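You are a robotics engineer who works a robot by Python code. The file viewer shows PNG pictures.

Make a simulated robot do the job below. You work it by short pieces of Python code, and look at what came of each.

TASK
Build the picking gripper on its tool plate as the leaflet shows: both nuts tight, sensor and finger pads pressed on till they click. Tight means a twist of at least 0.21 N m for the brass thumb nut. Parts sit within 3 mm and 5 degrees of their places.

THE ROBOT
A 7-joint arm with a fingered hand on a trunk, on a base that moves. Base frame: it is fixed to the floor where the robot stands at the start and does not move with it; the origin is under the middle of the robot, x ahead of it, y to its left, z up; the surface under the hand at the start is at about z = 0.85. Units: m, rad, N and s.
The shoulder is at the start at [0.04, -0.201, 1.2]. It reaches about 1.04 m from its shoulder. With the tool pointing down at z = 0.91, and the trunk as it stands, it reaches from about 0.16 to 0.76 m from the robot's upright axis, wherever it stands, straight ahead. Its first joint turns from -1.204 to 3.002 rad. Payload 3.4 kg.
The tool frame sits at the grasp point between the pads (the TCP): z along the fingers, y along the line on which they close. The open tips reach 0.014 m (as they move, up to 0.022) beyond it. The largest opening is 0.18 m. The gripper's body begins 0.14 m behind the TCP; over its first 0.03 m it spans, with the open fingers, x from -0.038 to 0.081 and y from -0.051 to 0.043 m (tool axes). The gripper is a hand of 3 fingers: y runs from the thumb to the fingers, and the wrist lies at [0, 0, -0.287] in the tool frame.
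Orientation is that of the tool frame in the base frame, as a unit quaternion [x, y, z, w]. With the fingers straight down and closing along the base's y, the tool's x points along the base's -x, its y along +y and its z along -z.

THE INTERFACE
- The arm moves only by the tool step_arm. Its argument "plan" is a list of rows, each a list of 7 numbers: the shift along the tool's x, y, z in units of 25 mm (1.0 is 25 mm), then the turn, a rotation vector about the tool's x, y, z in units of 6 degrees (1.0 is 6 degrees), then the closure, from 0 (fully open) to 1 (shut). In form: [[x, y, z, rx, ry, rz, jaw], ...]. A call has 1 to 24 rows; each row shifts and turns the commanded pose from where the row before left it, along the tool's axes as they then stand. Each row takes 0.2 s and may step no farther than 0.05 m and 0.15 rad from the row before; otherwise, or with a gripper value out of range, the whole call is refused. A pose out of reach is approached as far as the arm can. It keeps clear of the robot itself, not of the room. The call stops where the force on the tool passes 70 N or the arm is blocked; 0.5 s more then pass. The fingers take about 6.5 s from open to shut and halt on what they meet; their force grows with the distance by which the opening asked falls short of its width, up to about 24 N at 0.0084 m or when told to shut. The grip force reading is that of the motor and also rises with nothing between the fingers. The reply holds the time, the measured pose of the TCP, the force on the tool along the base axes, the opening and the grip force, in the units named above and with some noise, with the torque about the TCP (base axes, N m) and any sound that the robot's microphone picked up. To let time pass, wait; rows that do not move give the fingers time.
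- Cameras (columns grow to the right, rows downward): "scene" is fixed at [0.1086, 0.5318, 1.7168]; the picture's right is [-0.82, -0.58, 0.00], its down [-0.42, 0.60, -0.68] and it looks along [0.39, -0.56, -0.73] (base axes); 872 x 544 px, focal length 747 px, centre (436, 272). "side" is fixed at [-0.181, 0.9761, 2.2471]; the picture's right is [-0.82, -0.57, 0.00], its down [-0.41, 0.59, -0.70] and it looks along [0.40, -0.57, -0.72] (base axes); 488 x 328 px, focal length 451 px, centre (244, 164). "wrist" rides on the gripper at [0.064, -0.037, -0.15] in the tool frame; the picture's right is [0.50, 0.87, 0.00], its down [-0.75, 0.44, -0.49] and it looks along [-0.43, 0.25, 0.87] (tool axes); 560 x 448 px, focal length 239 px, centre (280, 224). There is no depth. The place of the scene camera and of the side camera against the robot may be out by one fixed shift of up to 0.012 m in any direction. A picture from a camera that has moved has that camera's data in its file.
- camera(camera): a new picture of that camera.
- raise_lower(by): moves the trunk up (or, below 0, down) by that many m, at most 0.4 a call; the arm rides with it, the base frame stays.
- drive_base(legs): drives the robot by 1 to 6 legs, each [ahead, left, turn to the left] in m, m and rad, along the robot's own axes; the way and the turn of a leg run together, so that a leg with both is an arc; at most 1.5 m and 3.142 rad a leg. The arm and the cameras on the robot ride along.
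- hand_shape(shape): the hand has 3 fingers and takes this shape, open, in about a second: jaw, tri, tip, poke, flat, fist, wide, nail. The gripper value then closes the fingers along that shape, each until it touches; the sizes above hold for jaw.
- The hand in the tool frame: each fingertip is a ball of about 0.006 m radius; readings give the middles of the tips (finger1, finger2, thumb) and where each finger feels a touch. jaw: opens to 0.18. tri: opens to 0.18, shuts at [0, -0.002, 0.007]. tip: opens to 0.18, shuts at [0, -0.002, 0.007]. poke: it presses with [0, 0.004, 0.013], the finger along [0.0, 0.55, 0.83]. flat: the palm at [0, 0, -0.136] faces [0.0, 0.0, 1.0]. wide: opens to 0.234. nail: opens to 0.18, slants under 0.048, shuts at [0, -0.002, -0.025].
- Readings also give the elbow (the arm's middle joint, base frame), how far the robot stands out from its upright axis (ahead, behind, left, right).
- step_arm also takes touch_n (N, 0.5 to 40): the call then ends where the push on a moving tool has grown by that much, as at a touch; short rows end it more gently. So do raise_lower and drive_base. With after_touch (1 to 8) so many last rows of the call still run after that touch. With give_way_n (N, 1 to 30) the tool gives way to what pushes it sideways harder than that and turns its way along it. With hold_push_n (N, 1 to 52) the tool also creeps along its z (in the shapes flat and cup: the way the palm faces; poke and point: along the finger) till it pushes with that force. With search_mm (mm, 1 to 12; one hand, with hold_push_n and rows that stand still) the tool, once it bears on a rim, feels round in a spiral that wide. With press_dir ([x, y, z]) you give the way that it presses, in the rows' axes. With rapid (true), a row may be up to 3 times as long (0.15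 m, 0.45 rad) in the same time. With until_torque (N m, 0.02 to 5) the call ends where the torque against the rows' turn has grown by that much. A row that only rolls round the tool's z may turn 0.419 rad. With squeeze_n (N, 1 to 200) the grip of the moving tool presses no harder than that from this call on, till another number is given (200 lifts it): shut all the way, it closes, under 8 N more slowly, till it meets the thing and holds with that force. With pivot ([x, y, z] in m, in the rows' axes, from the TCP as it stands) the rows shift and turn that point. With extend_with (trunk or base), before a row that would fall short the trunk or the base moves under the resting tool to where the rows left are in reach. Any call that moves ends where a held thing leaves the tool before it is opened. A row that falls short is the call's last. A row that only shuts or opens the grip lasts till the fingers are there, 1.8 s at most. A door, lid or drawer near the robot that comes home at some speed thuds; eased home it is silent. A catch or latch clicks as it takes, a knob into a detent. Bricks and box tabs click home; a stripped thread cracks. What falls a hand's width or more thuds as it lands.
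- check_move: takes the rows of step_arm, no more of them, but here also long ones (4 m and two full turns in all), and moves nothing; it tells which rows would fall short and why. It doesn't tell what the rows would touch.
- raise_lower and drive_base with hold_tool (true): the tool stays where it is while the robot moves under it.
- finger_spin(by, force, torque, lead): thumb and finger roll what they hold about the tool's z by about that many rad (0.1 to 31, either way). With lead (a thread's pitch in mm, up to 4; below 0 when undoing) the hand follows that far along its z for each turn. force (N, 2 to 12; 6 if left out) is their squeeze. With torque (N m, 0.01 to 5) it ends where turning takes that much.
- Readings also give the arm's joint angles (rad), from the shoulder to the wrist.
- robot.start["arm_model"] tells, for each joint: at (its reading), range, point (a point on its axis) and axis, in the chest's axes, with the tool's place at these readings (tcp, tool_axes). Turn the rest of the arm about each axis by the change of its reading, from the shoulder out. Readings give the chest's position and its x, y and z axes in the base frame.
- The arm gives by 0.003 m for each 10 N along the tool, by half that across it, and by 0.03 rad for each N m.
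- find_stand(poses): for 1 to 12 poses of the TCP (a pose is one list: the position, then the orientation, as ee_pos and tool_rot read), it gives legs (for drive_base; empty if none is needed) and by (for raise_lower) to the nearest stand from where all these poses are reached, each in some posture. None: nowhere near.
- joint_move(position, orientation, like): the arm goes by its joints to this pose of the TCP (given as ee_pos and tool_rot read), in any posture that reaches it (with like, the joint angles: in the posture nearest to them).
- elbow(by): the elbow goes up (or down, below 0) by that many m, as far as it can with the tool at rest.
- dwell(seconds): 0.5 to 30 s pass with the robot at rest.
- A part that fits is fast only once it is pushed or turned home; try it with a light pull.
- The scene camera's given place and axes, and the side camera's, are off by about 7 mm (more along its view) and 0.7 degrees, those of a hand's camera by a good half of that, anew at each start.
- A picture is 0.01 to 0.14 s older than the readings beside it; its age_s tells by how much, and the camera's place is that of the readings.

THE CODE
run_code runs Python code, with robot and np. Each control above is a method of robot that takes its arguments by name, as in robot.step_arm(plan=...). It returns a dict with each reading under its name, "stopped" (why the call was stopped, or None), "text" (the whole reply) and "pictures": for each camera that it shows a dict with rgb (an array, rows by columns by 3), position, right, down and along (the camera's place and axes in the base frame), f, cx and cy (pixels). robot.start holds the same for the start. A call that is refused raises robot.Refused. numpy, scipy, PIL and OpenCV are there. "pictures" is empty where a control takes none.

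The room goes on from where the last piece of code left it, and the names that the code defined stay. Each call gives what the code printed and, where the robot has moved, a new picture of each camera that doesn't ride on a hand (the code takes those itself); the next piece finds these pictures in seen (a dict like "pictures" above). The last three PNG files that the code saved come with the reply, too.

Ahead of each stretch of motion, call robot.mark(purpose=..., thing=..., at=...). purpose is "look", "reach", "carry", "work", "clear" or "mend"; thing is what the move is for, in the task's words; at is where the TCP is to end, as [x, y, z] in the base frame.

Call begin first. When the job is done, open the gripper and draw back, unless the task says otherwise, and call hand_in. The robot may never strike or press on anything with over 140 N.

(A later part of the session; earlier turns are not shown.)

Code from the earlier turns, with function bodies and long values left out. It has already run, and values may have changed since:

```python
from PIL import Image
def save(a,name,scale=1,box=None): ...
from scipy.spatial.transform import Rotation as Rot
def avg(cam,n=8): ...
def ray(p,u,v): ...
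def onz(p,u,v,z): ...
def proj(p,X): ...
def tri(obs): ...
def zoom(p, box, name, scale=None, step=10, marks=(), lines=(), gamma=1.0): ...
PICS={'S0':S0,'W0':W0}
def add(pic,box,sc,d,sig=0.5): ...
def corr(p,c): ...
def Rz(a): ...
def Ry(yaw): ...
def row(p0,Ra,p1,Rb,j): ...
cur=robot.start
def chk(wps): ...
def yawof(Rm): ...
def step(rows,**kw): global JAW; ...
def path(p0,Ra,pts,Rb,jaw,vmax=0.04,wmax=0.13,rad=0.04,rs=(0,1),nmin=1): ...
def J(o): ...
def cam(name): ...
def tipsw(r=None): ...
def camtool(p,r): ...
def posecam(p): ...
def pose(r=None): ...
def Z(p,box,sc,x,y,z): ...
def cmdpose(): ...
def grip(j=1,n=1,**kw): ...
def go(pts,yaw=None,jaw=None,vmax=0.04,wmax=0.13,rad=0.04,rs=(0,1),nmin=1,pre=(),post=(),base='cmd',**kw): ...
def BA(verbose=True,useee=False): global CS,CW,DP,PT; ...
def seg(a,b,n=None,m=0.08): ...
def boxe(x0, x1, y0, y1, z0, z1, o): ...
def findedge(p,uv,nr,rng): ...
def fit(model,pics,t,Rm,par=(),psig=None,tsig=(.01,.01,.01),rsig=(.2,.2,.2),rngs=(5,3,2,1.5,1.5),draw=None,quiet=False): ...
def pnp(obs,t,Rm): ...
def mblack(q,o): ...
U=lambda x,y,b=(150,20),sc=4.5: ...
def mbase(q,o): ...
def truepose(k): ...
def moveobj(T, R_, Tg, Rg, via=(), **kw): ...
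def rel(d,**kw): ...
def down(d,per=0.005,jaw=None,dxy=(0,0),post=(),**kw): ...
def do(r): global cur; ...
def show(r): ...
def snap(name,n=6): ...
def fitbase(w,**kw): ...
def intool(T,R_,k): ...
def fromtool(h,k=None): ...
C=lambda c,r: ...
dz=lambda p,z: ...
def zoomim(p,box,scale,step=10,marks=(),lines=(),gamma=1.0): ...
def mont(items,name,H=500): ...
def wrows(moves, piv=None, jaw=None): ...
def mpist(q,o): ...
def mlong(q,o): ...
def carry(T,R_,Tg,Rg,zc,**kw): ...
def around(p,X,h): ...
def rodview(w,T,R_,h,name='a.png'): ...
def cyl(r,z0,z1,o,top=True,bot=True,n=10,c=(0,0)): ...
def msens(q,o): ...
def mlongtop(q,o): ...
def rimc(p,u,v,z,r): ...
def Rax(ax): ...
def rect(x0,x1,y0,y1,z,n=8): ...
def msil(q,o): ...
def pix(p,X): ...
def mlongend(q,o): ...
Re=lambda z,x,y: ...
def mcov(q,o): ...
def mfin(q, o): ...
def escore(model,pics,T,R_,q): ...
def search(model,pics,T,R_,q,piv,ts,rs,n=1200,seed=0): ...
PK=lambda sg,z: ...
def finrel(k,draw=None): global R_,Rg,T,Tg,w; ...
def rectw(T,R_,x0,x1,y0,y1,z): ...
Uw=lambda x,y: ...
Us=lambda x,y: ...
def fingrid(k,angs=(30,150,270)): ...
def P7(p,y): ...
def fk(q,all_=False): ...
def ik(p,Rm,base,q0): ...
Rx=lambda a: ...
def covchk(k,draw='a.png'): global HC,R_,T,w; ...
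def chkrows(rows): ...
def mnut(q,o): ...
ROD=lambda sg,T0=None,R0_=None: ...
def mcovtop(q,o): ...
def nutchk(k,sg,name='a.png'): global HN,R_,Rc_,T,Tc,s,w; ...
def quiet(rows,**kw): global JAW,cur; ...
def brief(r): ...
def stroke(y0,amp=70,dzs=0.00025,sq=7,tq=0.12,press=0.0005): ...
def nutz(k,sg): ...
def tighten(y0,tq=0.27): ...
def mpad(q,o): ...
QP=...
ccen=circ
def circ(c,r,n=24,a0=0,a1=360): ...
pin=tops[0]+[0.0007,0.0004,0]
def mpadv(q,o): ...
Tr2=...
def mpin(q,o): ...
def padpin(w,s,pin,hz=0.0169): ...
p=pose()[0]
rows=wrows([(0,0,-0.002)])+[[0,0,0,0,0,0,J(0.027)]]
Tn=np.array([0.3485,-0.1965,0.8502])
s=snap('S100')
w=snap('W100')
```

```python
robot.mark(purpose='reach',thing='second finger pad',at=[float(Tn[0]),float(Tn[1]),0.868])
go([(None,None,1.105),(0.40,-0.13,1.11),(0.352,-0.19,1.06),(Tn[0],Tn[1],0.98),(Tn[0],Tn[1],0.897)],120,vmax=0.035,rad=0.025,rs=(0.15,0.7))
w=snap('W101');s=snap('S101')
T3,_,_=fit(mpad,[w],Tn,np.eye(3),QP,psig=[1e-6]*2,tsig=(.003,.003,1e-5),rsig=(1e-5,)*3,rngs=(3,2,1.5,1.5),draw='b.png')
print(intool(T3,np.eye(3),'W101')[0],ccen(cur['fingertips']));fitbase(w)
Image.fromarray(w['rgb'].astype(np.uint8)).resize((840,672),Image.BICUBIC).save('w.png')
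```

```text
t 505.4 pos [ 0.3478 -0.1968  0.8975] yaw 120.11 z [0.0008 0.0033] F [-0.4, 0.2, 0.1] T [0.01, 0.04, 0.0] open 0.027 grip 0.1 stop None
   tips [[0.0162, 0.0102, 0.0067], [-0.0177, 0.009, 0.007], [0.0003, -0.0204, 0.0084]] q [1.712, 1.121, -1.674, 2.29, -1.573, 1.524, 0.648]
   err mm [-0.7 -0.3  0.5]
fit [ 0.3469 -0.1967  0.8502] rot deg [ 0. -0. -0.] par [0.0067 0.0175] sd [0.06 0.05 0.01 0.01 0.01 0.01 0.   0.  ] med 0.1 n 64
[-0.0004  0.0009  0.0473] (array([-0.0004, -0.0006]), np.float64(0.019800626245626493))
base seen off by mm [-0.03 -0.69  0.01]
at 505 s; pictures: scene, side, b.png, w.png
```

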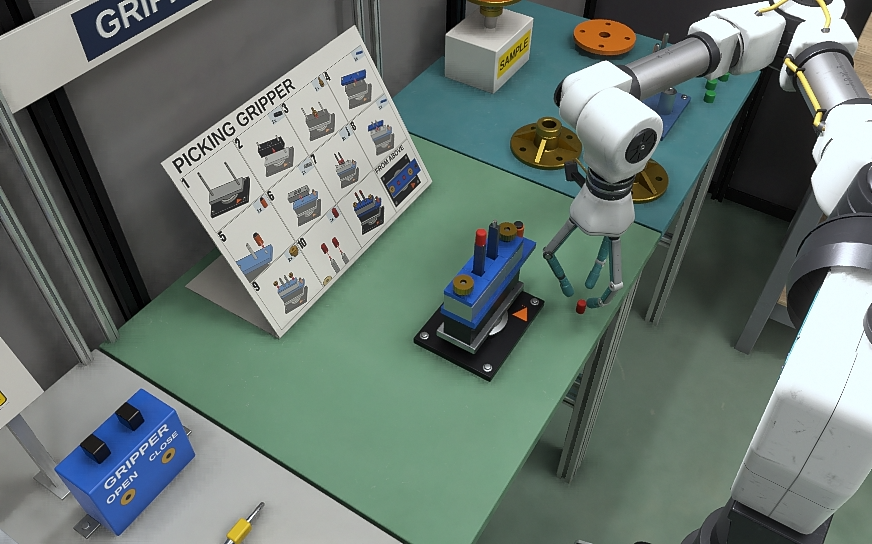

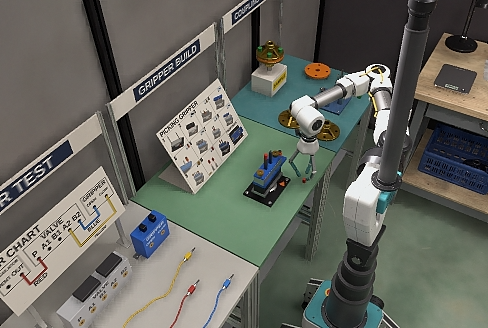

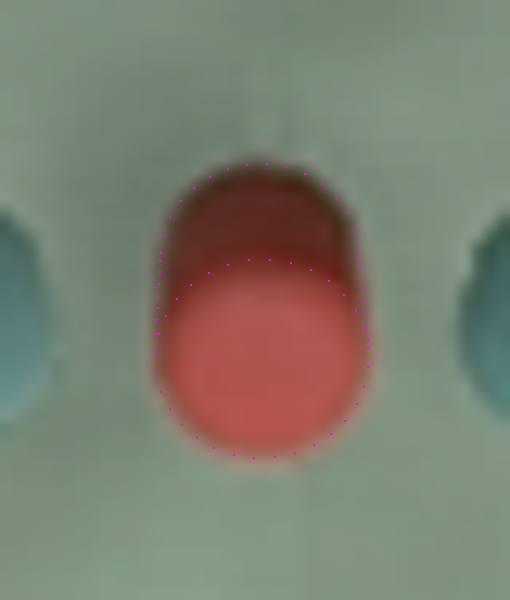

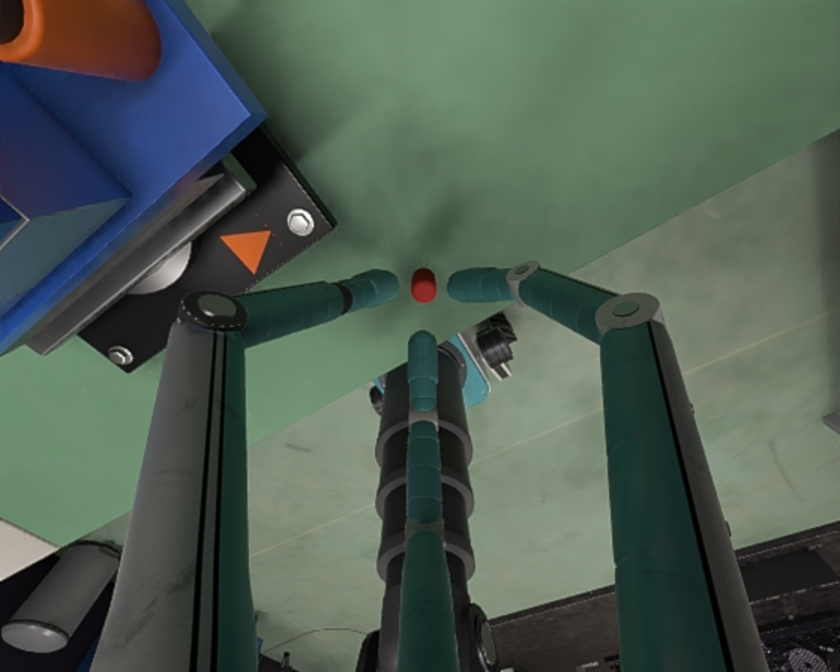

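```python
go((Tn[0]-0.0014,Tn[1],0.8675),120,vmax=0.015)
w=snap('W102')
T4,_,_=fit(mpad,[w],T3,np.eye(3),QP,psig=[1e-6]*2,tsig=(.003,.003,1e-5),rsig=(1e-5,)*3,rngs=(3,2,1.5,1.5),draw='b.png')
h=intool(T4,np.eye(3),'W102')[0];print(h)
if np.linalg.norm(h[:2]-[0.0005,-0.0005])<0.0016:
    grip(1,2,squeeze_n=7)
w=snap('W103');s=snap('S103')
mont([(w,around(w,T4+[0,0,.01],30),dict(gamma=.7,marks=list(tipsw()))),(s,around(s,T4+[0,0,.01],20),dict(gamma=.7))],'a.png',600)
print(ccen(cur['fingertips']))
```

```text
t 506.2 pos [ 0.3457 -0.1966  0.8679] yaw 120.17 z [-0.0016  0.0029] F [0.3, 0.3, -0.5] T [0.01, -0.01, 0.05] open 0.027 grip 0.0 stop None
   tips [[0.0162, 0.0102, 0.0067], [-0.0177, 0.009, 0.007], [0.0003, -0.0204, 0.0084]] q [1.648, 1.114, -1.712, 2.283, -1.655, 1.47, 0.653]
   err mm [-1.4 -0.1  0.4]
fit [ 0.3469 -0.1967  0.8502] rot deg [-0. -0. -0.] par [0.0067 0.0175] sd [0.06 0.05 0.01 0.01 0.01 0.01 0.   0.  ] med 0.17 n 64
[ 0.0007 -0.001   0.0177]
t 507.7 pos [ 0.3461 -0.1967  0.8675] yaw 120.18 z [-0.0012  0.0031] F [-0.4, 1.1, 0.8] T [0.02, 0.01, 0.01] open 0.0099 grip 7.1 stop None
   tips [[0.0103, 0.005, 0.0063], [-0.0098, 0.0063, 0.0067], [0.0002, -0.0073, 0.0067]] q [1.646, 1.114, -1.712, 2.283, -1.656, 1.468, 0.653]
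    mean force : [0.07, -0.02, 0.18]
    touch : [[0.0062, 0.0049, 0.0072], [-0.0074, 0.0056, 0.0072], [0.0004, -0.0037, 0.0069]]
(array([0.0001, 0.0031]), np.float64(0.01039220706004673))
at 508 s; pictures: scene, side, b.png, a.png
```

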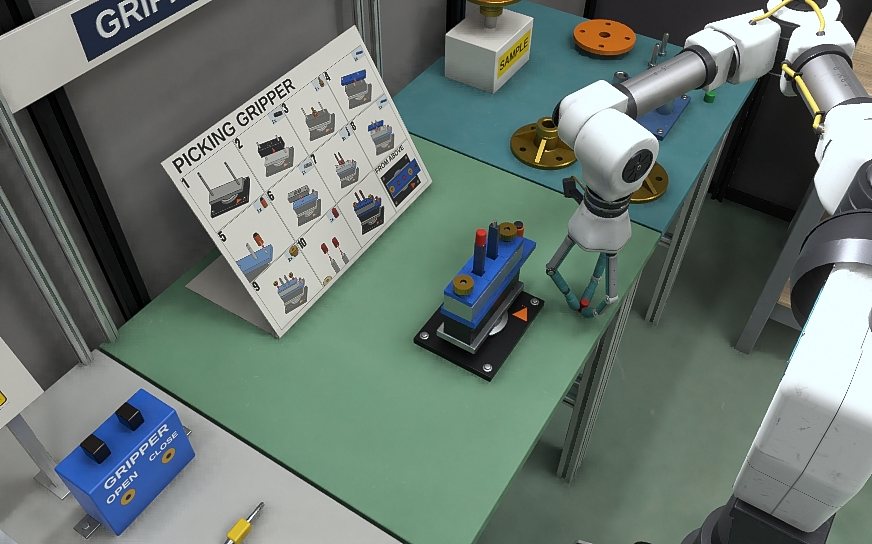

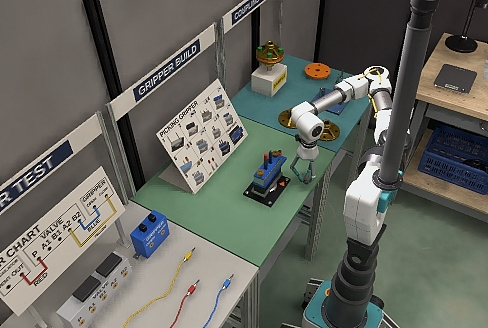

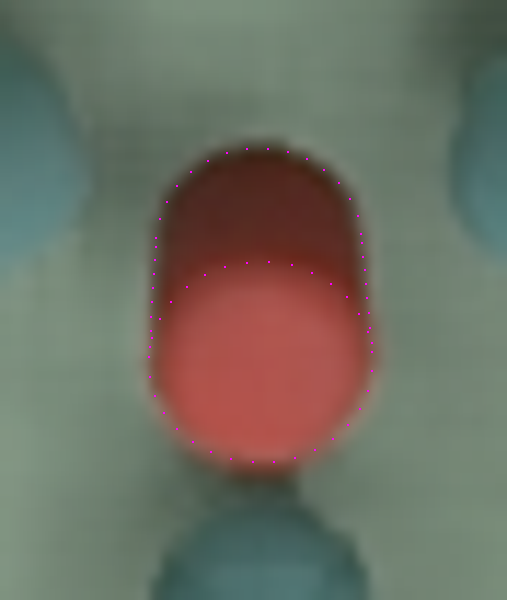

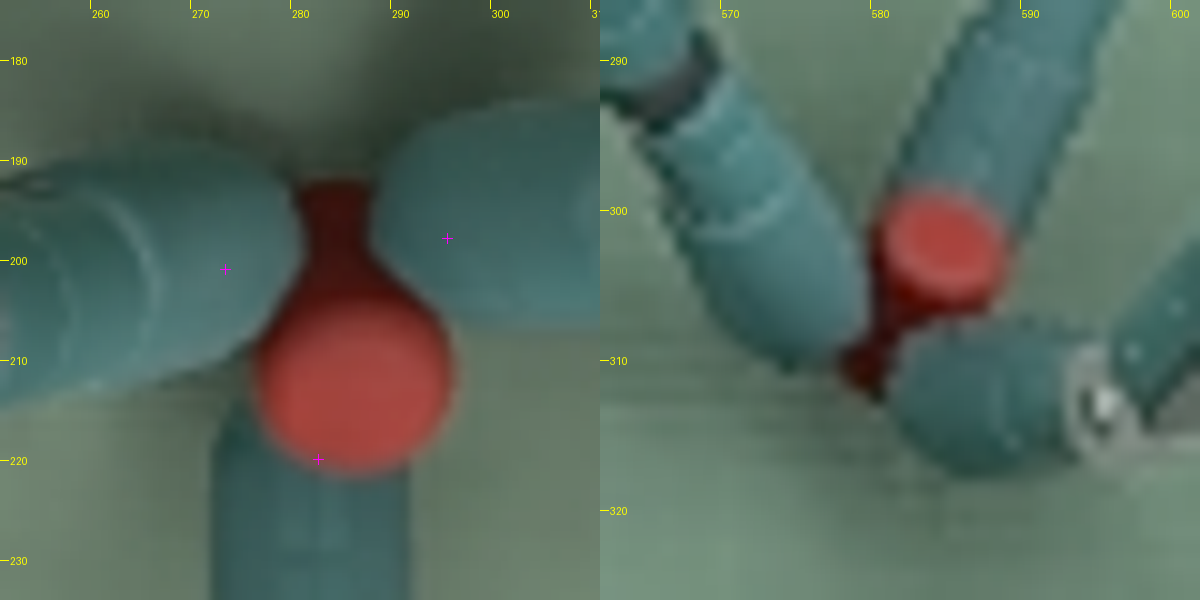

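```python
p,Rm=pose()
def mtop(q,o):
    a=np.degrees(np.arctan2(o[1],o[0]));return [circ((0,0,0),q[0],24,a+80,a+280)]
Tt,_,_=fit(mtop,[w],onz(w,286.5,211.5,0.869),np.eye(3),[0.0066],psig=[1e-6],tsig=(.003,.003,1e-5),rsig=(1e-5,)*3,rngs=(2,1.5,1.5))
Tt0,_,_=fit(mtop,[cam('W102')],T4+[0,0,.0188],np.eye(3),[0.0066],psig=[1e-6],tsig=(.003,.003,1e-5),rsig=(1e-5,)*3,rngs=(2,1.5,1.5))
Tts,_,_=fit(mtop,[s],onz(s,585,302.5,0.868),np.eye(3),[0.0066],psig=[1e-6],tsig=(.003,.003,1e-5),rsig=(1e-5,)*3,rngs=(2,1.5,1.5))
Tts0,_,_=fit(mtop,[cam('S100')],Tr2+[0,0,.0178],np.eye(3),[0.0066],psig=[1e-6],tsig=(.003,.003,1e-5),rsig=(1e-5,)*3,rngs=(2,1.5,1.5))
print((Tt-Tt0)*1000,(Tts-Tts0)*1000)
b1=around(w,T4+[0,0,.01],22);b2=around(s,T4+[0,0,.01],14)
mont([(cam('W102'),b1,dict(gamma=.5)),(w,b1,dict(gamma=.5))],'a.png',600)
mont([(cam('S100'),b2,dict(gamma=.6)),(s,b2,dict(gamma=.6))],'b.png',600)
```

```text
fit [ 0.3434 -0.1984  0.869 ] rot deg [ 0.  0. -0.] par [0.0066] sd [0.07 0.07 0.01 0.01 0.01 0.01 0.  ] med 0.07 n 24
fit [ 0.3473 -0.1969  0.869 ] rot deg [-0.  0.  0.] par [0.0066] sd [0.07 0.07 0.01 0.01 0.01 0.01 0.  ] med 0.1 n 24
fit [ 0.3453 -0.1993  0.868 ] rot deg [ 0. -0. -0.] par [0.0066] sd [0.19 0.19 0.01 0.01 0.01 0.01 0.  ] med 0.18 n 24
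fit [ 0.3481 -0.1958  0.868 ] rot deg [-0. -0.  0.] par [0.0066] sd [0.15 0.18 0.01 0.01 0.01 0.01 0.  ] med 0.08 n 24
[-3.9129 -1.5568 -0.0003] [-2.8086 -3.5853 -0.    ]
at 508 s; pictures: a.png, b.png
```

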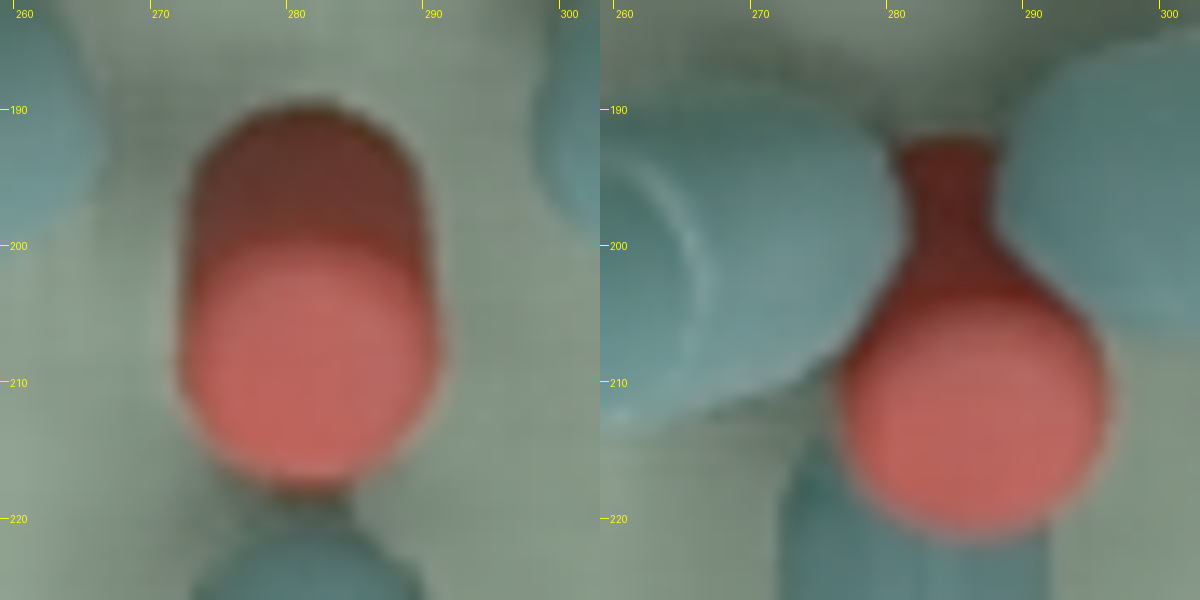

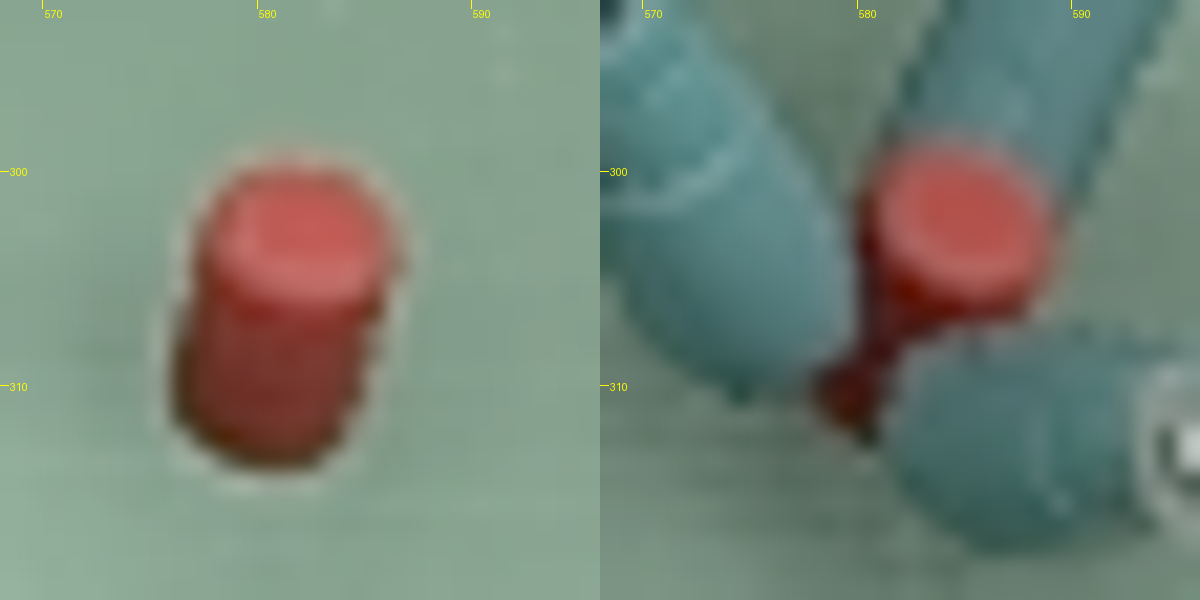

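```python
pin=np.array([0.4592,-0.1027,1.047])
# pad's up axis in the tool frame: leaning ~4 deg toward tool +y
up_t=np.array([0,np.sin(np.radians(4)),-np.cos(np.radians(4))])
def level(up_t,yaw):
    R0=Ry(yaw);u=R0@up_t;ax=np.cross(u,[0,0,1]);return Rot.from_rotvec(ax/np.linalg.norm(ax)*np.arcsin(np.linalg.norm(ax))).as_matrix()@R0
Rg=level(up_t,148)
hb=np.array([0.0005,0.0023,0.0170])
tg=pin+[0,0,0.023]-Rg@hb;print(tg,Rg@up_t)
r=chk([((0.346,-0.1967,1.0),125),((0.38,-0.17,1.10),135),((tg[0],tg[1],1.10),Rg),(tg,Rg),(tg-[0,0,.035],Rg)])
if r['text'].startswith('every row'):
    robot.mark(purpose='carry',thing='second finger pad',at=[float(tg[0]),float(tg[1]),1.066])
    go([(None,None,0.93),(0.36,-0.185,1.06),(0.405,-0.148,1.107),(tg[0]-0.007,tg[1]-0.006,1.102),tg],Rg,vmax=0.03,rs=(0.25,0.9),squeeze_n=11)
    w=snap('W104');s=snap('S104')
    p=pose()[0]
    mont([(w,around(w,p+[0,0,-.02],35),dict(gamma=.7,marks=[pin])),(s,around(s,p+[0,0,-.025],25),dict(gamma=.7,marks=[pin]))],'a.png',700)
    print(ccen(cur['fingertips']))
```

```text
[ 0.4606 -0.0995  1.0868] [-0. -0.  1.]
every row is in reach
fingertips at the last pose, as now bent (base frame): [[0.467, -0.11, 1.045], [0.45, -0.099, 1.045], [0.466, -0.092, 1.044]]
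t 511.0 pos [ 0.4607 -0.0986  1.0865] yaw 147.88 z [-0.0351 -0.0634] F [0.7, -0.6, -0.8] T [-0.02, -0.03, -0.01] open 0.0099 grip 10.9 stop None
   tips [[0.0094, 0.0064, 0.0076], [-0.0097, 0.0068, 0.0077], [-0.0004, -0.006, 0.0054]] q [1.984, 0.651, -1.573, 1.744, -1.257, 1.803, 0.113]
    touch : [[0.0072, 0.0074, 0.0062], [-0.0056, 0.0064, 0.0063], [-0.0001, -0.0023, 0.0064]]
   err mm [ 0.0798  0.8836 -0.2981]
(array([-0.0002,  0.0039]), np.float64(0.009921262035567122))
at 511 s; pictures: scene, side, a.png
```

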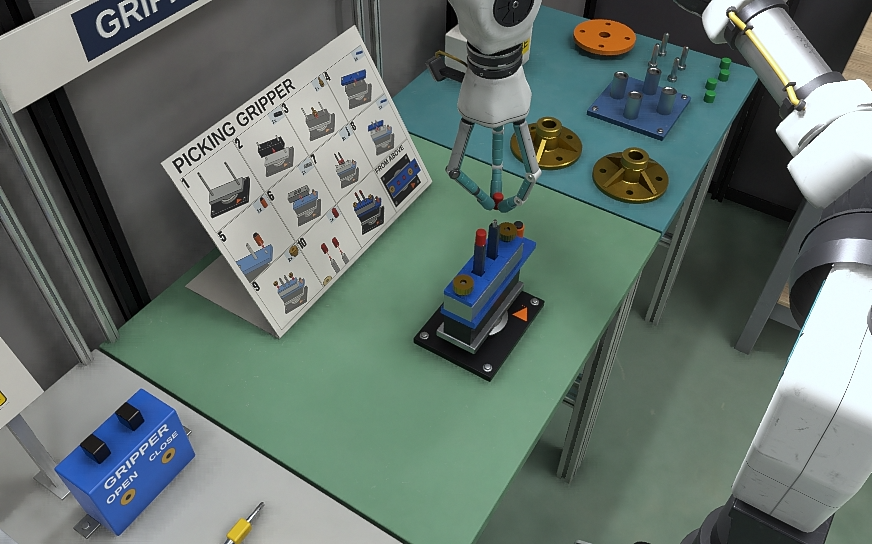

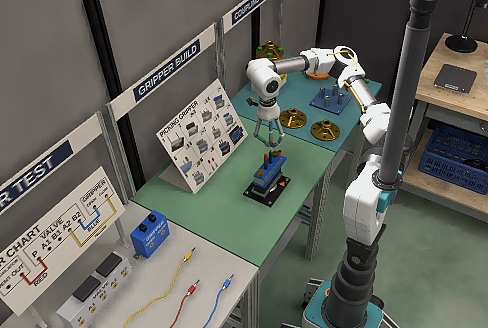

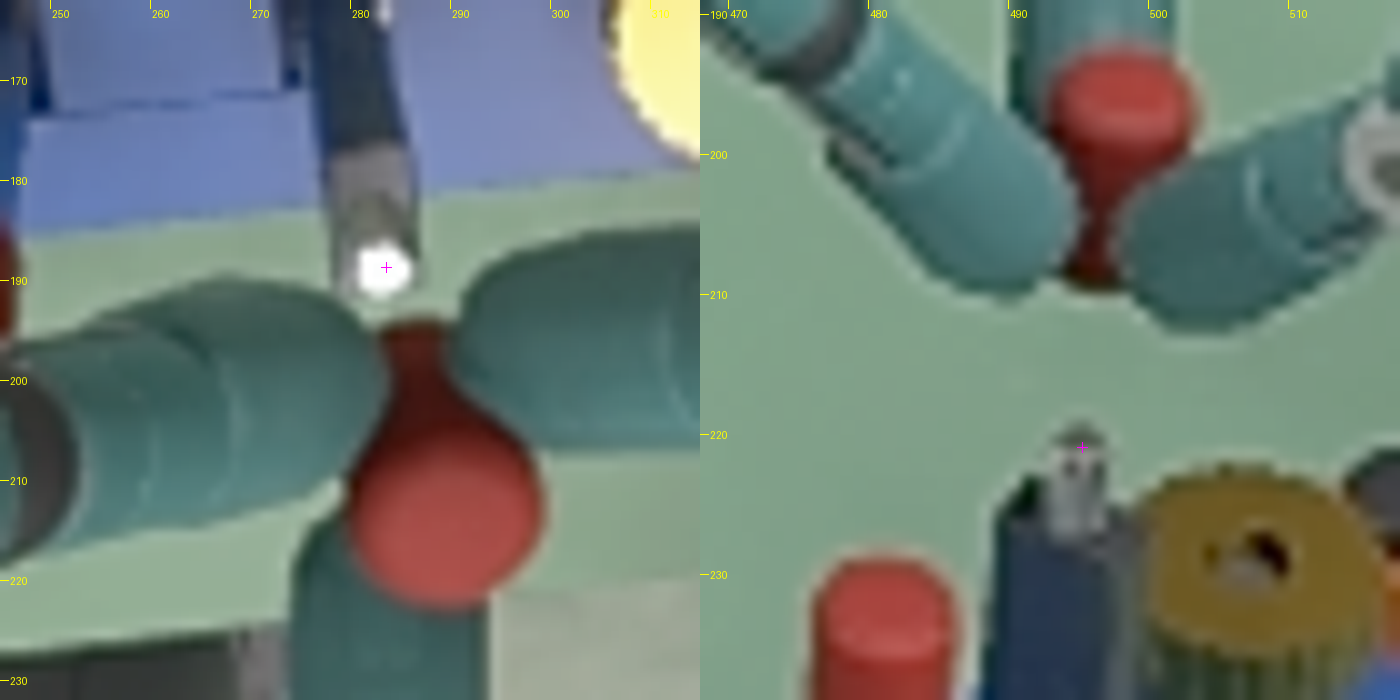

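```python
def mbot(q,o):
    a=np.degrees(np.arctan2(o[1],o[0]));return [circ((0,0,0),q[0],14,a-22,a+22)]
def ends(c,Tb,Tt,draw=None):
    t,_,_=fit(mtop,[c],Tt,np.eye(3),[0.0066],psig=[1e-6],tsig=(.003,.003,1e-5),rsig=(1e-5,)*3,rngs=(2,1.5,1.5),quiet=True,draw=draw and draw+'t.png')
    b,_,_=fit(mbot,[c],np.r_[t[:2],Tb[2]],np.eye(3),[0.0066],psig=[1e-6],tsig=(.003,.003,1e-5),rsig=(1e-5,)*3,rngs=(2,1.5,1.5),quiet=True,draw=draw and draw+'b.png')
    d=(t-c['position'])[:2];d/=np.linalg.norm(d);l=np.array([d[1],-d[0]])
    print('top',t,'bot',b,'top-bot along %.2f lateral %.2f'%((t-b)[:2]@d*1000,(t-b)[:2]@l*1000),'dir',d,'lat',l)
    return t,b
for k,hh in [('96',(0.0003,-0.0012)),('97',(0.0003,-0.0012)),('98',(0.0003,-0.0012)),('100',(0.0003,-0.0015)),('104',(0.0003,0.004))]:
    P_,Rr=PICS['W'+k]['r']['P'],PICS['W'+k]['r']['R'];Tb=P_+Rr@np.array([*hh,0.0169]);print(k,Tb)
    for c in 'WS':
        ends(cam(c+k),Tb,Tb+[0,0,0.0185])
Pw,_,qq=fit(mpin,[w],onz(w,283.3,189.0,1.047),np.eye(3),[0.0023],psig=[3e-4],tsig=(.002,.002,1e-5),rsig=(1e-5,)*3,rngs=(1.5,1.5))
print('pin scene',onz(s,495.0,221.3,1.047));fitbase(w)
p,Rm=pose();print('tips centre',p+Rm@np.r_[ccen(cur['fingertips'])[0],0.007])
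Tb=p+Rm@np.array([0.0003,0.004,0.0169])
Tf,Rf,_=fit(lambda q,o:[circ((0,0,q[1]),q[0],24,*(np.degrees(np.arctan2(o[1],o[0]))+np.array([80,280])))]+mbot(q,o),[w,s],Tb,np.eye(3),[0.0066,0.0186],psig=[1e-6]*2,tsig=(.003,.003,1e-3),rsig=(.1,.1,1e-5),rngs=(2,1.5,1.5),draw='b.png');print(Rf[:,2])
```

```text
96 [ 0.457  -0.0678  1.0701]
top [ 0.4569 -0.0678  1.0886] bot [ 0.4572 -0.0679  1.0701] top-bot along 0.37 lateral 0.04 dir [-0.9998  0.021 ] lat [0.021  0.9998]
top [ 0.4586 -0.0671  1.0886] bot [ 0.4586 -0.0669  1.0701] top-bot along 0.15 lateral 0.06 dir [ 0.4962 -0.8682] lat [-0.8682 -0.4962]
97 [ 0.4557 -0.0653  1.0512]
top [ 0.4555 -0.0653  1.0697] bot [ 0.4569 -0.0663  1.0512] top-bot along 1.38 lateral 0.96 dir [-0.9997  0.024 ] lat [0.024  0.9997]
top [ 0.4575 -0.0652  1.0697] bot [ 0.4568 -0.0654  1.0512] top-bot along 0.26 lateral -0.66 dir [ 0.4961 -0.8683] lat [-0.8683 -0.4961]
98 [ 0.4565 -0.0657  1.0379]
top [ 0.4563 -0.0652  1.0564] bot [ 0.4573 -0.064   1.0379] top-bot along 0.99 lateral -1.24 dir [-0.9998  0.0193] lat [0.0193 0.9998]
top [ 0.4577 -0.0654  1.0564] bot [ 0.4581 -0.0648  1.0379] top-bot along 0.34 lateral 0.66 dir [ 0.4962 -0.8682] lat [-0.8682 -0.4962]
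100 [ 0.4577 -0.0664  1.0384]
top [ 0.4585 -0.0659  1.0569] bot [ 0.459  -0.0658  1.0384] top-bot along 0.47 lateral -0.13 dir [-0.9997  0.0229] lat [0.0229 0.9997]
top [ 0.4576 -0.065   1.0569] bot [ 0.4563 -0.0648  1.0384] top-bot along 0.76 lateral -1.00 dir [ 0.4964 -0.8681] lat [-0.8681 -0.4964]
104 [ 0.4582 -0.1032  1.0699]
top [ 0.4579 -0.1036  1.0884] bot [ 0.4585 -0.1028  1.0699] top-bot along 0.72 lateral -0.62 dir [-0.9863 -0.165 ] lat [-0.165   0.9863]
top [ 0.4597 -0.1054  1.0884] bot [ 0.46   -0.1055  1.0699] top-bot along -0.19 lateral 0.21 dir [ 0.4746 -0.8802] lat [-0.8802 -0.4746]
fit [ 0.459  -0.1024  1.047 ] rot deg [-0. -0. -0.] par [0.0022] sd [0.09 0.09 0.01 0.01 0.01 0.01 0.06] med 0.06 n 20
pin scene [ 0.4592 -0.1019  1.047 ]
base seen off by mm [-0.05 -0.31 -0.01]
tips centre [ 0.4582 -0.1022  1.0798]
fit [ 0.4596 -0.1033  1.0717] rot deg [-0.01  0.65 -2.26] par [0.0066 0.0186] sd [ 0.1   0.29  0.13 17.56  9.45  0.01  0.    0.  ] med 0.13 n 76
[-0.0395 -0.0114  0.9992]
at 511 s; pictures: b.png
```

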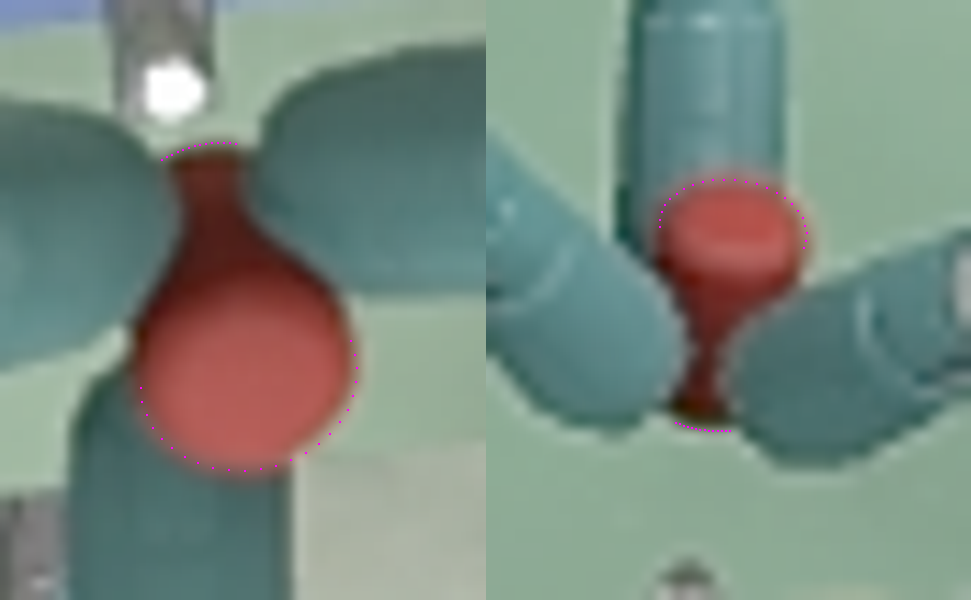

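```python
rel((0.0005,0.0010,-0.0198),vmax=0.008)
w=snap('W105');s=snap('S105')
def look2(w,s):
    p,Rm=pose();Tb=p+Rm@np.array([0.0003,0.004,0.0159])
    tw,bw=ends(w,Tb,Tb+[0,0,.0185]);ts,bs=ends(s,Tb,Tb+[0,0,.0185]);fitbase(w)
    mont([(w,around(w,p+[0,0,-.02],30),dict(gamma=.7,lines=[[tw,tw-[0,0,.08]]])),(s,around(s,p+[0,0,-.02],18),dict(gamma=.7,lines=[[ts,ts-[0,0,.04]]]))],'a.png',700)
    return tw,ts
tw,ts=look2(w,s)
print('scene lateral',(np.array([0.4592,-0.1019])-ts[:2])@[.88,.475]*1000,ccen(cur['fingertips']))
```

```text
t 512.1 pos [ 0.4619 -0.0989  1.0682] yaw 147.92 z [-0.0358 -0.0639] F [0.3, -0.4, 0.9] T [-0.02, -0.04, -0.03] open 0.0092 grip 11.3 stop None
   tips [[0.0118, 0.0074, 0.0071], [-0.0097, 0.0068, 0.0077], [-0.0004, -0.006, 0.0054]] q [1.955, 0.658, -1.583, 1.765, -1.285, 1.773, 0.122]
    touch : [[0.0076, 0.0068, 0.0067], [-0.0056, 0.0073, 0.0066], [0.0004, -0.0018, 0.0062]]
   err mm [0.7947 0.0385 0.5868]
top [ 0.4599 -0.1035  1.0711] bot [ 0.4605 -0.1039  1.0526] top-bot along 0.46 lateral 0.51 dir [-0.9865 -0.1635] lat [-0.1635  0.9865]
top [ 0.4591 -0.1018  1.0711] bot [ 0.4586 -0.1026  1.0526] top-bot along -0.46 lateral -0.87 dir [ 0.4761 -0.8794] lat [-0.8794 -0.4761]
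base seen off by mm [-0.67 -1.11  0.02]
scene lateral 0.018123475744338056 (array([0.0011, 0.0049]), np.float64(0.010981694724393861))
at 512 s; pictures: scene, side, a.png
```

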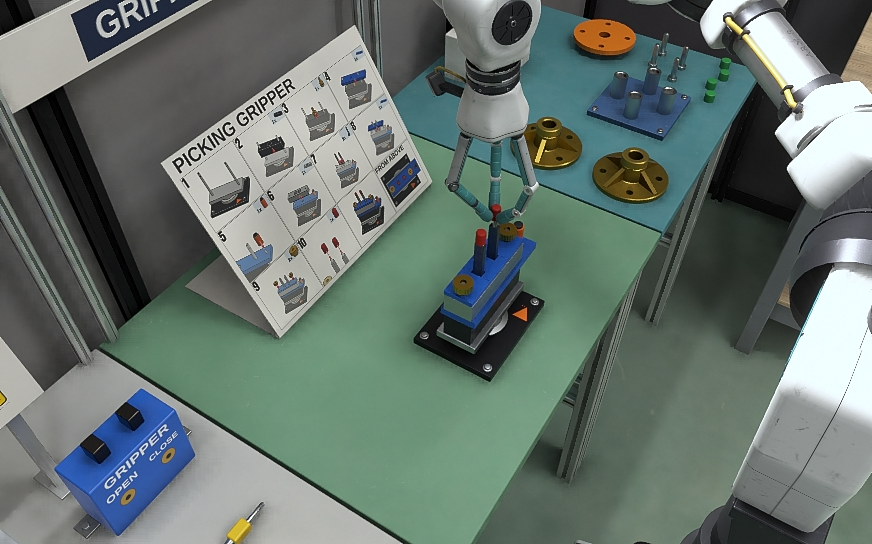

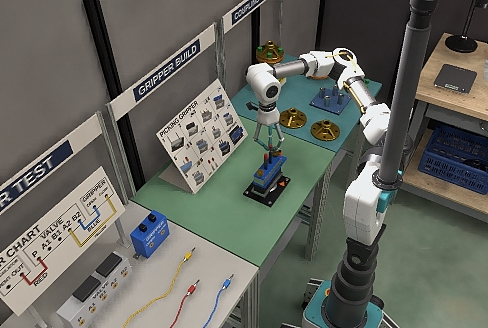

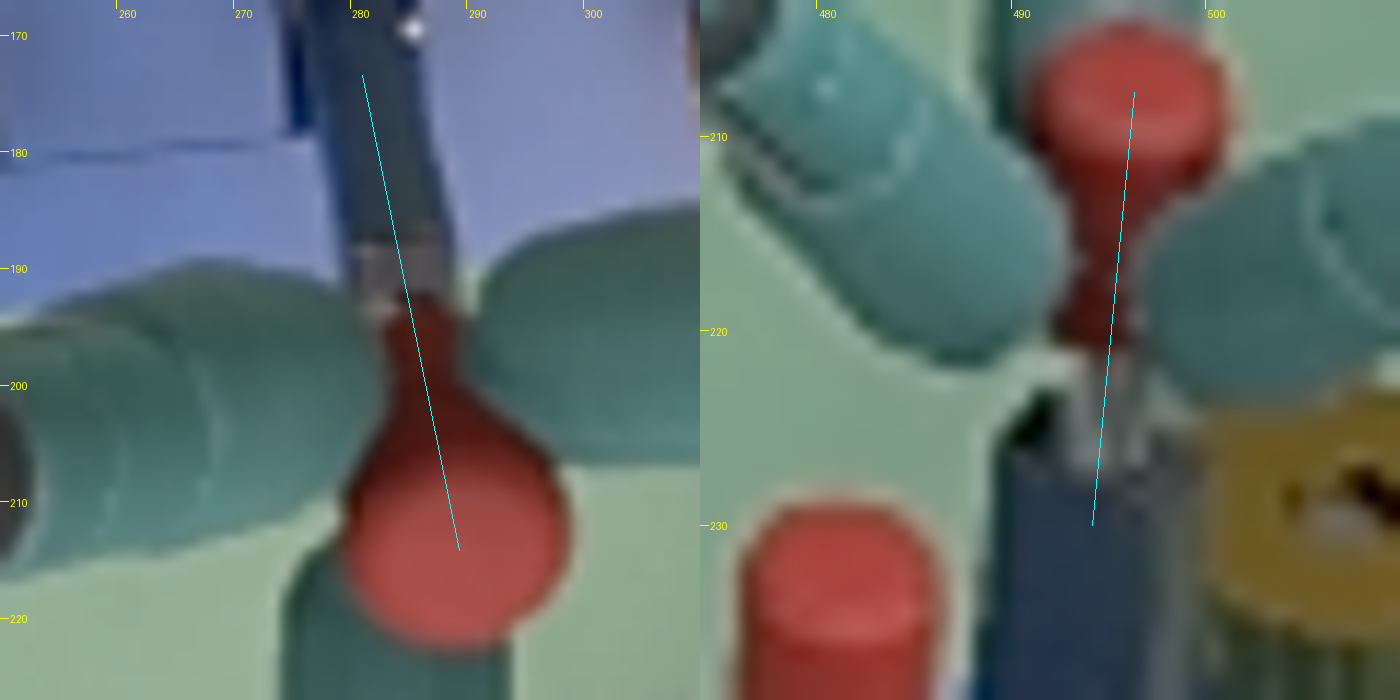

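```python
p=pose()[0]
robot.mark(purpose='work',thing='second finger pad',at=[float(p[0]),float(p[1]),1.054])
r=step(wrows([(0,0,-0.0015)]*13),touch_n=5)
w=snap('W106');s=snap('S106')
tw,ts=look2(w,s)
```

```text
t 515.2 pos [ 0.4614 -0.0994  1.0536] yaw 147.96 z [-0.0356 -0.0619] F [-0.7, -0.1, 1.7] T [0.0, 0.04, -0.03] open 0.0104 grip 11.3 stop stopped in row 13: the force on the tool changed by as much as was asked; the commanded pose now lies on the row's line, as far along as the tool got
   tips [[0.0099, 0.0069, 0.0067], [-0.0097, 0.0068, 0.0077], [-0.0004, -0.006, 0.0054]] q [1.934, 0.665, -1.59, 1.78, -1.304, 1.756, 0.124]
    touch : [[0.007, 0.0079, 0.0063], [-0.0055, 0.0071, 0.006], [0.0005, -0.002, 0.0058]]
    heard : snap
top [ 0.459  -0.1038  1.0565] bot [ 0.4594 -0.1029  1.038 ] top-bot along 0.62 lateral -0.83 dir [-0.9875 -0.1577] lat [-0.1577  0.9875]
top [ 0.4593 -0.1035  1.0565] bot [ 0.4589 -0.1036  1.038 ] top-bot along 0.17 lateral -0.41 dir [ 0.4753 -0.8798] lat [-0.8798 -0.4753]
base seen off by mm [-0.68 -0.5   0.03]
at 515 s; pictures: scene, side, a.png
```

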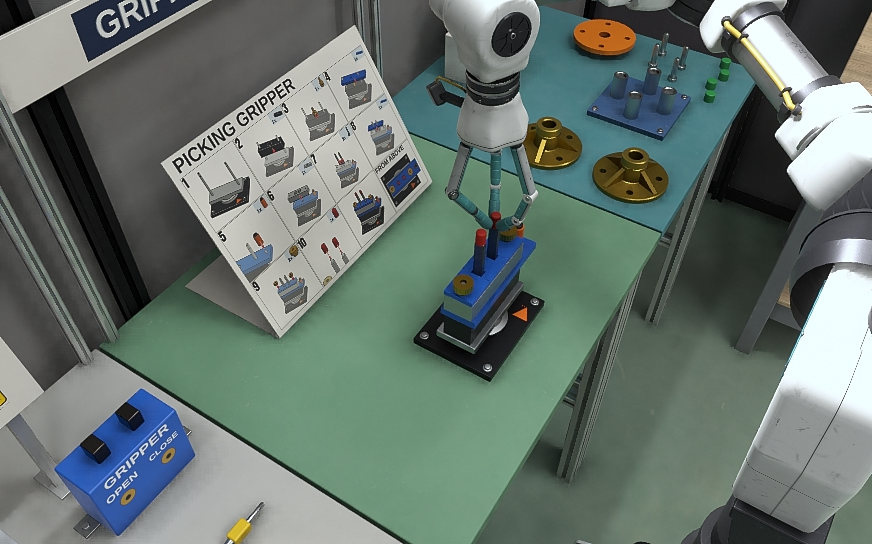

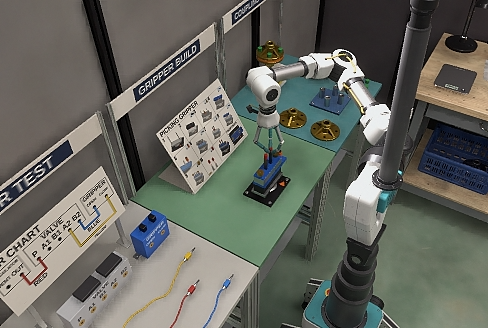

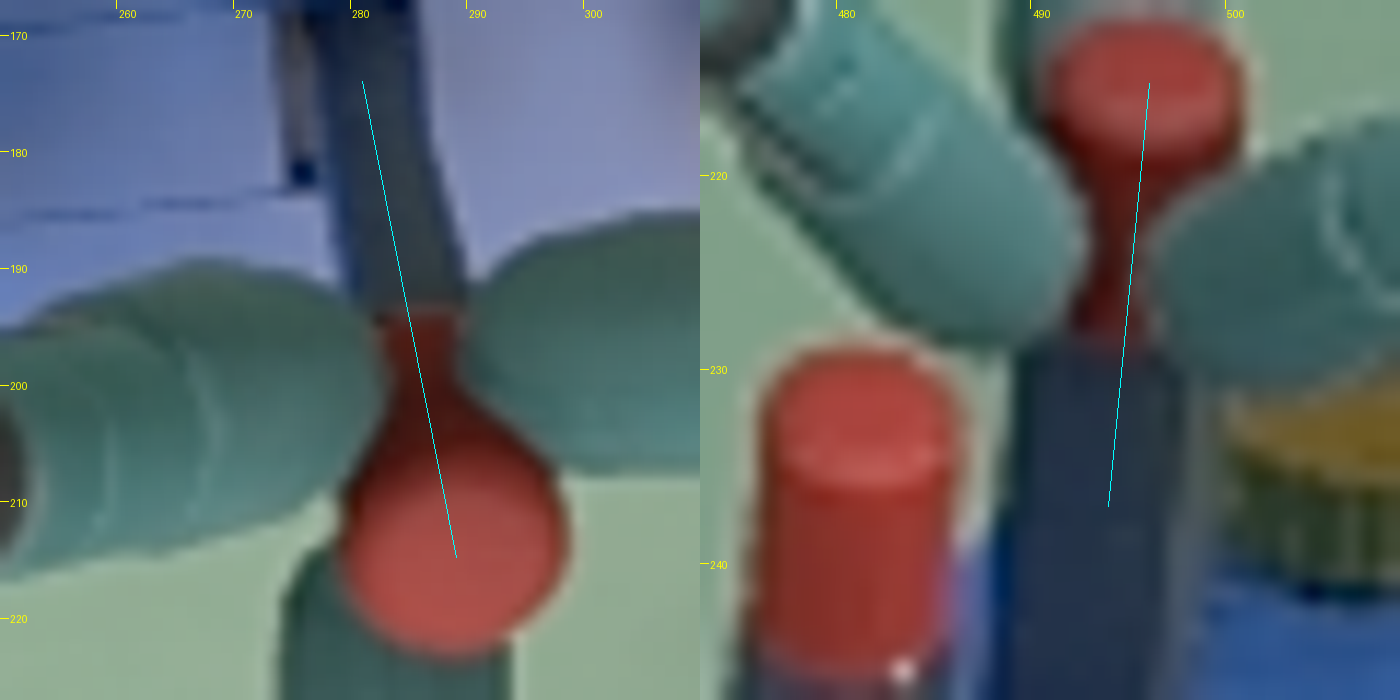

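```python
r=step(wrows([(0,0,0.001)]*3+[(0,0,0)]*2))
s=snap('S107');w=snap('W107')
tw,ts=look2(w,s)
```

```text
t 516.2 pos [ 0.4624 -0.1007  1.054 ] yaw 147.83 z [-0.0347 -0.0608] F [0.0, -0.2, -5.2] T [0.0, 0.0, -0.04] open 0.0105 grip 11.0 stop None
   tips [[0.0099, 0.0069, 0.0067], [-0.0097, 0.0068, 0.0077], [0.0, -0.0065, 0.0062]] q [1.936, 0.663, -1.588, 1.778, -1.302, 1.758, 0.126]
    mean force : [-0.58, 0.5, -3.67]
    touch : [[0.0066, 0.005, 0.0062], [-0.0058, 0.0058, 0.0059], [0.0, -0.0024, 0.0049]]
top [ 0.4606 -0.1047  1.0569] bot [ 0.4613 -0.1064  1.0384] top-bot along 0.36 lateral 1.70 dir [-0.9886 -0.1509] lat [-0.1509  0.9886]
top [ 0.46   -0.1027  1.0569] bot [ 0.4591 -0.1029  1.0384] top-bot along 0.17 lateral -0.86 dir [ 0.4765 -0.8792] lat [-0.8792 -0.4765]
base seen off by mm [-0.12 -2.09  0.  ]
at 516 s; pictures: scene, side, a.png
```

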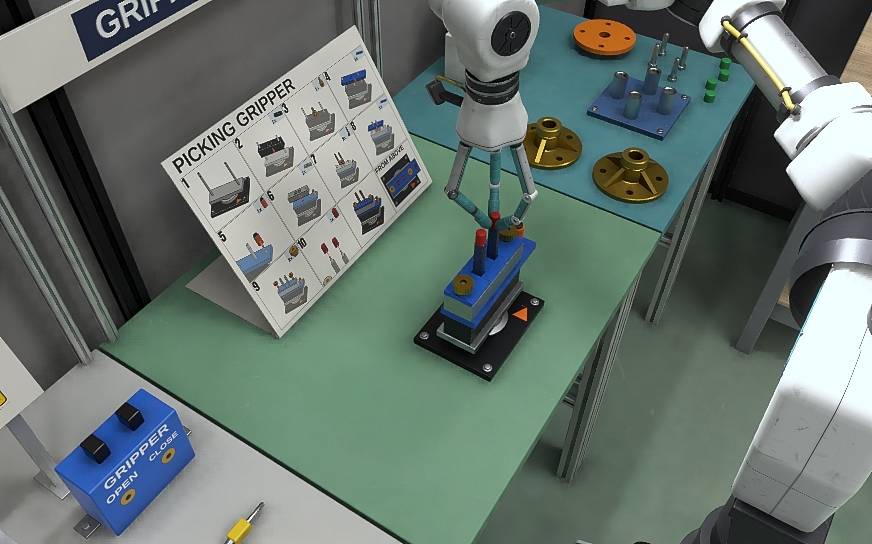

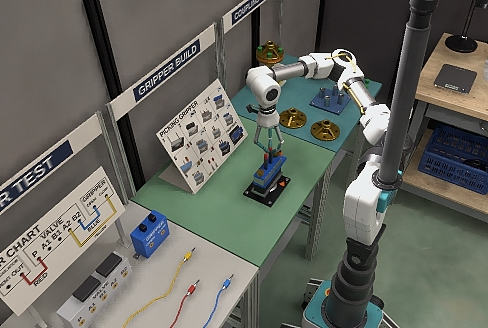

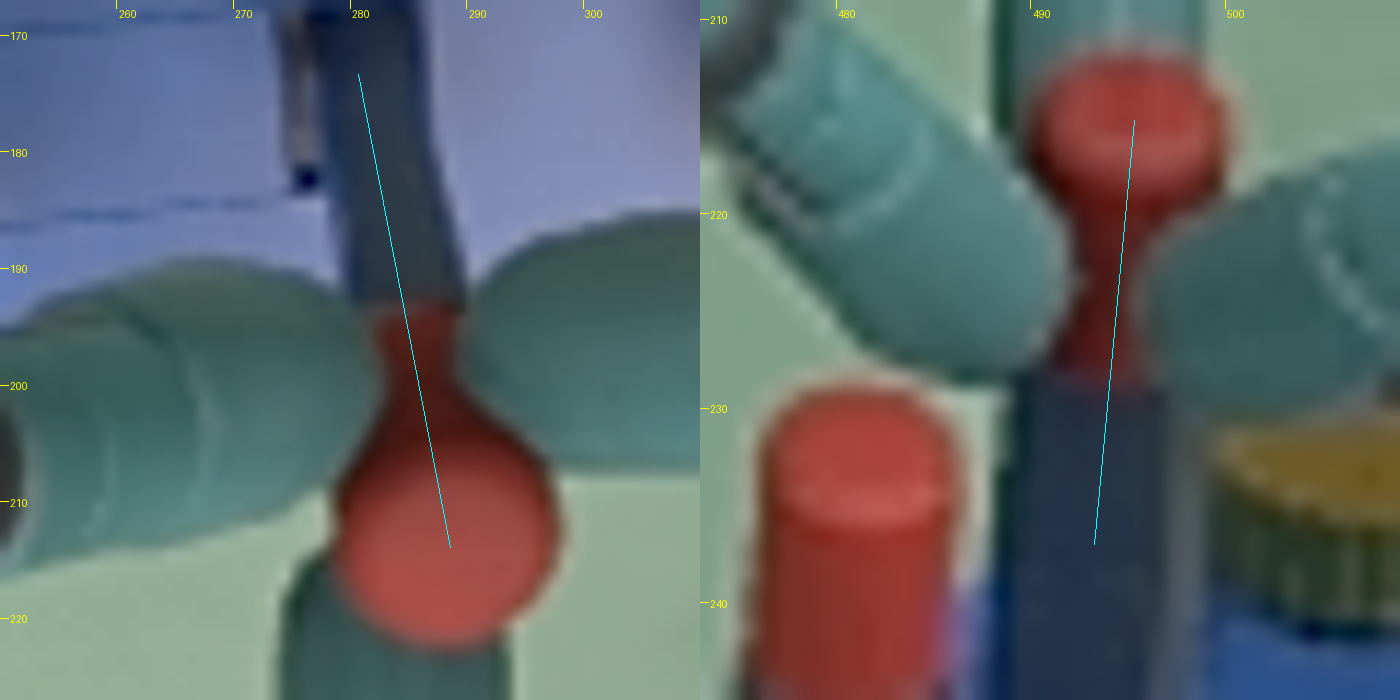

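```python
robot.mark(purpose='clear',thing='second finger pad',at=[0.38,-0.20,1.17])
r=step(wrows([(0,0,-0.002)])+[[0,0,0,0,0,0,J(0.03)]],squeeze_n=200)
if r['opening']>0.024 and not r.get('touch'):
    go([(None,None,1.125),(0.38,-0.20,1.17)],140,jaw=lambda u:J(0.03) if u<0.35 else J(0.07),vmax=0.025,rad=0.025,rs=(0.3,1))
w=snap('W108');s=snap('S108')
Image.fromarray(w['rgb'].astype(np.uint8)).resize((1120,896),Image.BICUBIC).save('w.png')
mont([(s,(405,195,555,385),dict(gamma=.8)),(s,(335,150,435,250),dict(gamma=.8))],'a.png',900)
```

```text
t 517.8 pos [ 0.4615 -0.0993  1.0542] yaw 147.89 z [-0.0359 -0.0626] F [-0.5, -0.1, 0.2] T [-0.02, 0.01, 0.0] open 0.0308 grip 0.0 stop None
   tips [[0.0184, 0.0111, 0.0072], [-0.0187, 0.0106, 0.007], [-0.0002, -0.0214, 0.0069]] q [1.934, 0.663, -1.587, 1.78, -1.302, 1.758, 0.126]
t 520.4 pos [ 0.3793 -0.1998  1.1698] yaw 140.24 z [0.003  0.0015] F [-1.0, 1.2, 1.1] T [0.0, -0.01, -0.01] open 0.0692 grip 0.0 stop None
   tips [[0.0356, 0.0195, 0.0085], [-0.0361, 0.0211, 0.0088], [0.0013, -0.0411, 0.0068]] q [2.244, 0.981, -1.6, 1.944, -1.072, 1.88, 0.168]
   err mm [-0.7  0.2 -0.2]
at 520 s; pictures: scene, side, w.png, a.png
```

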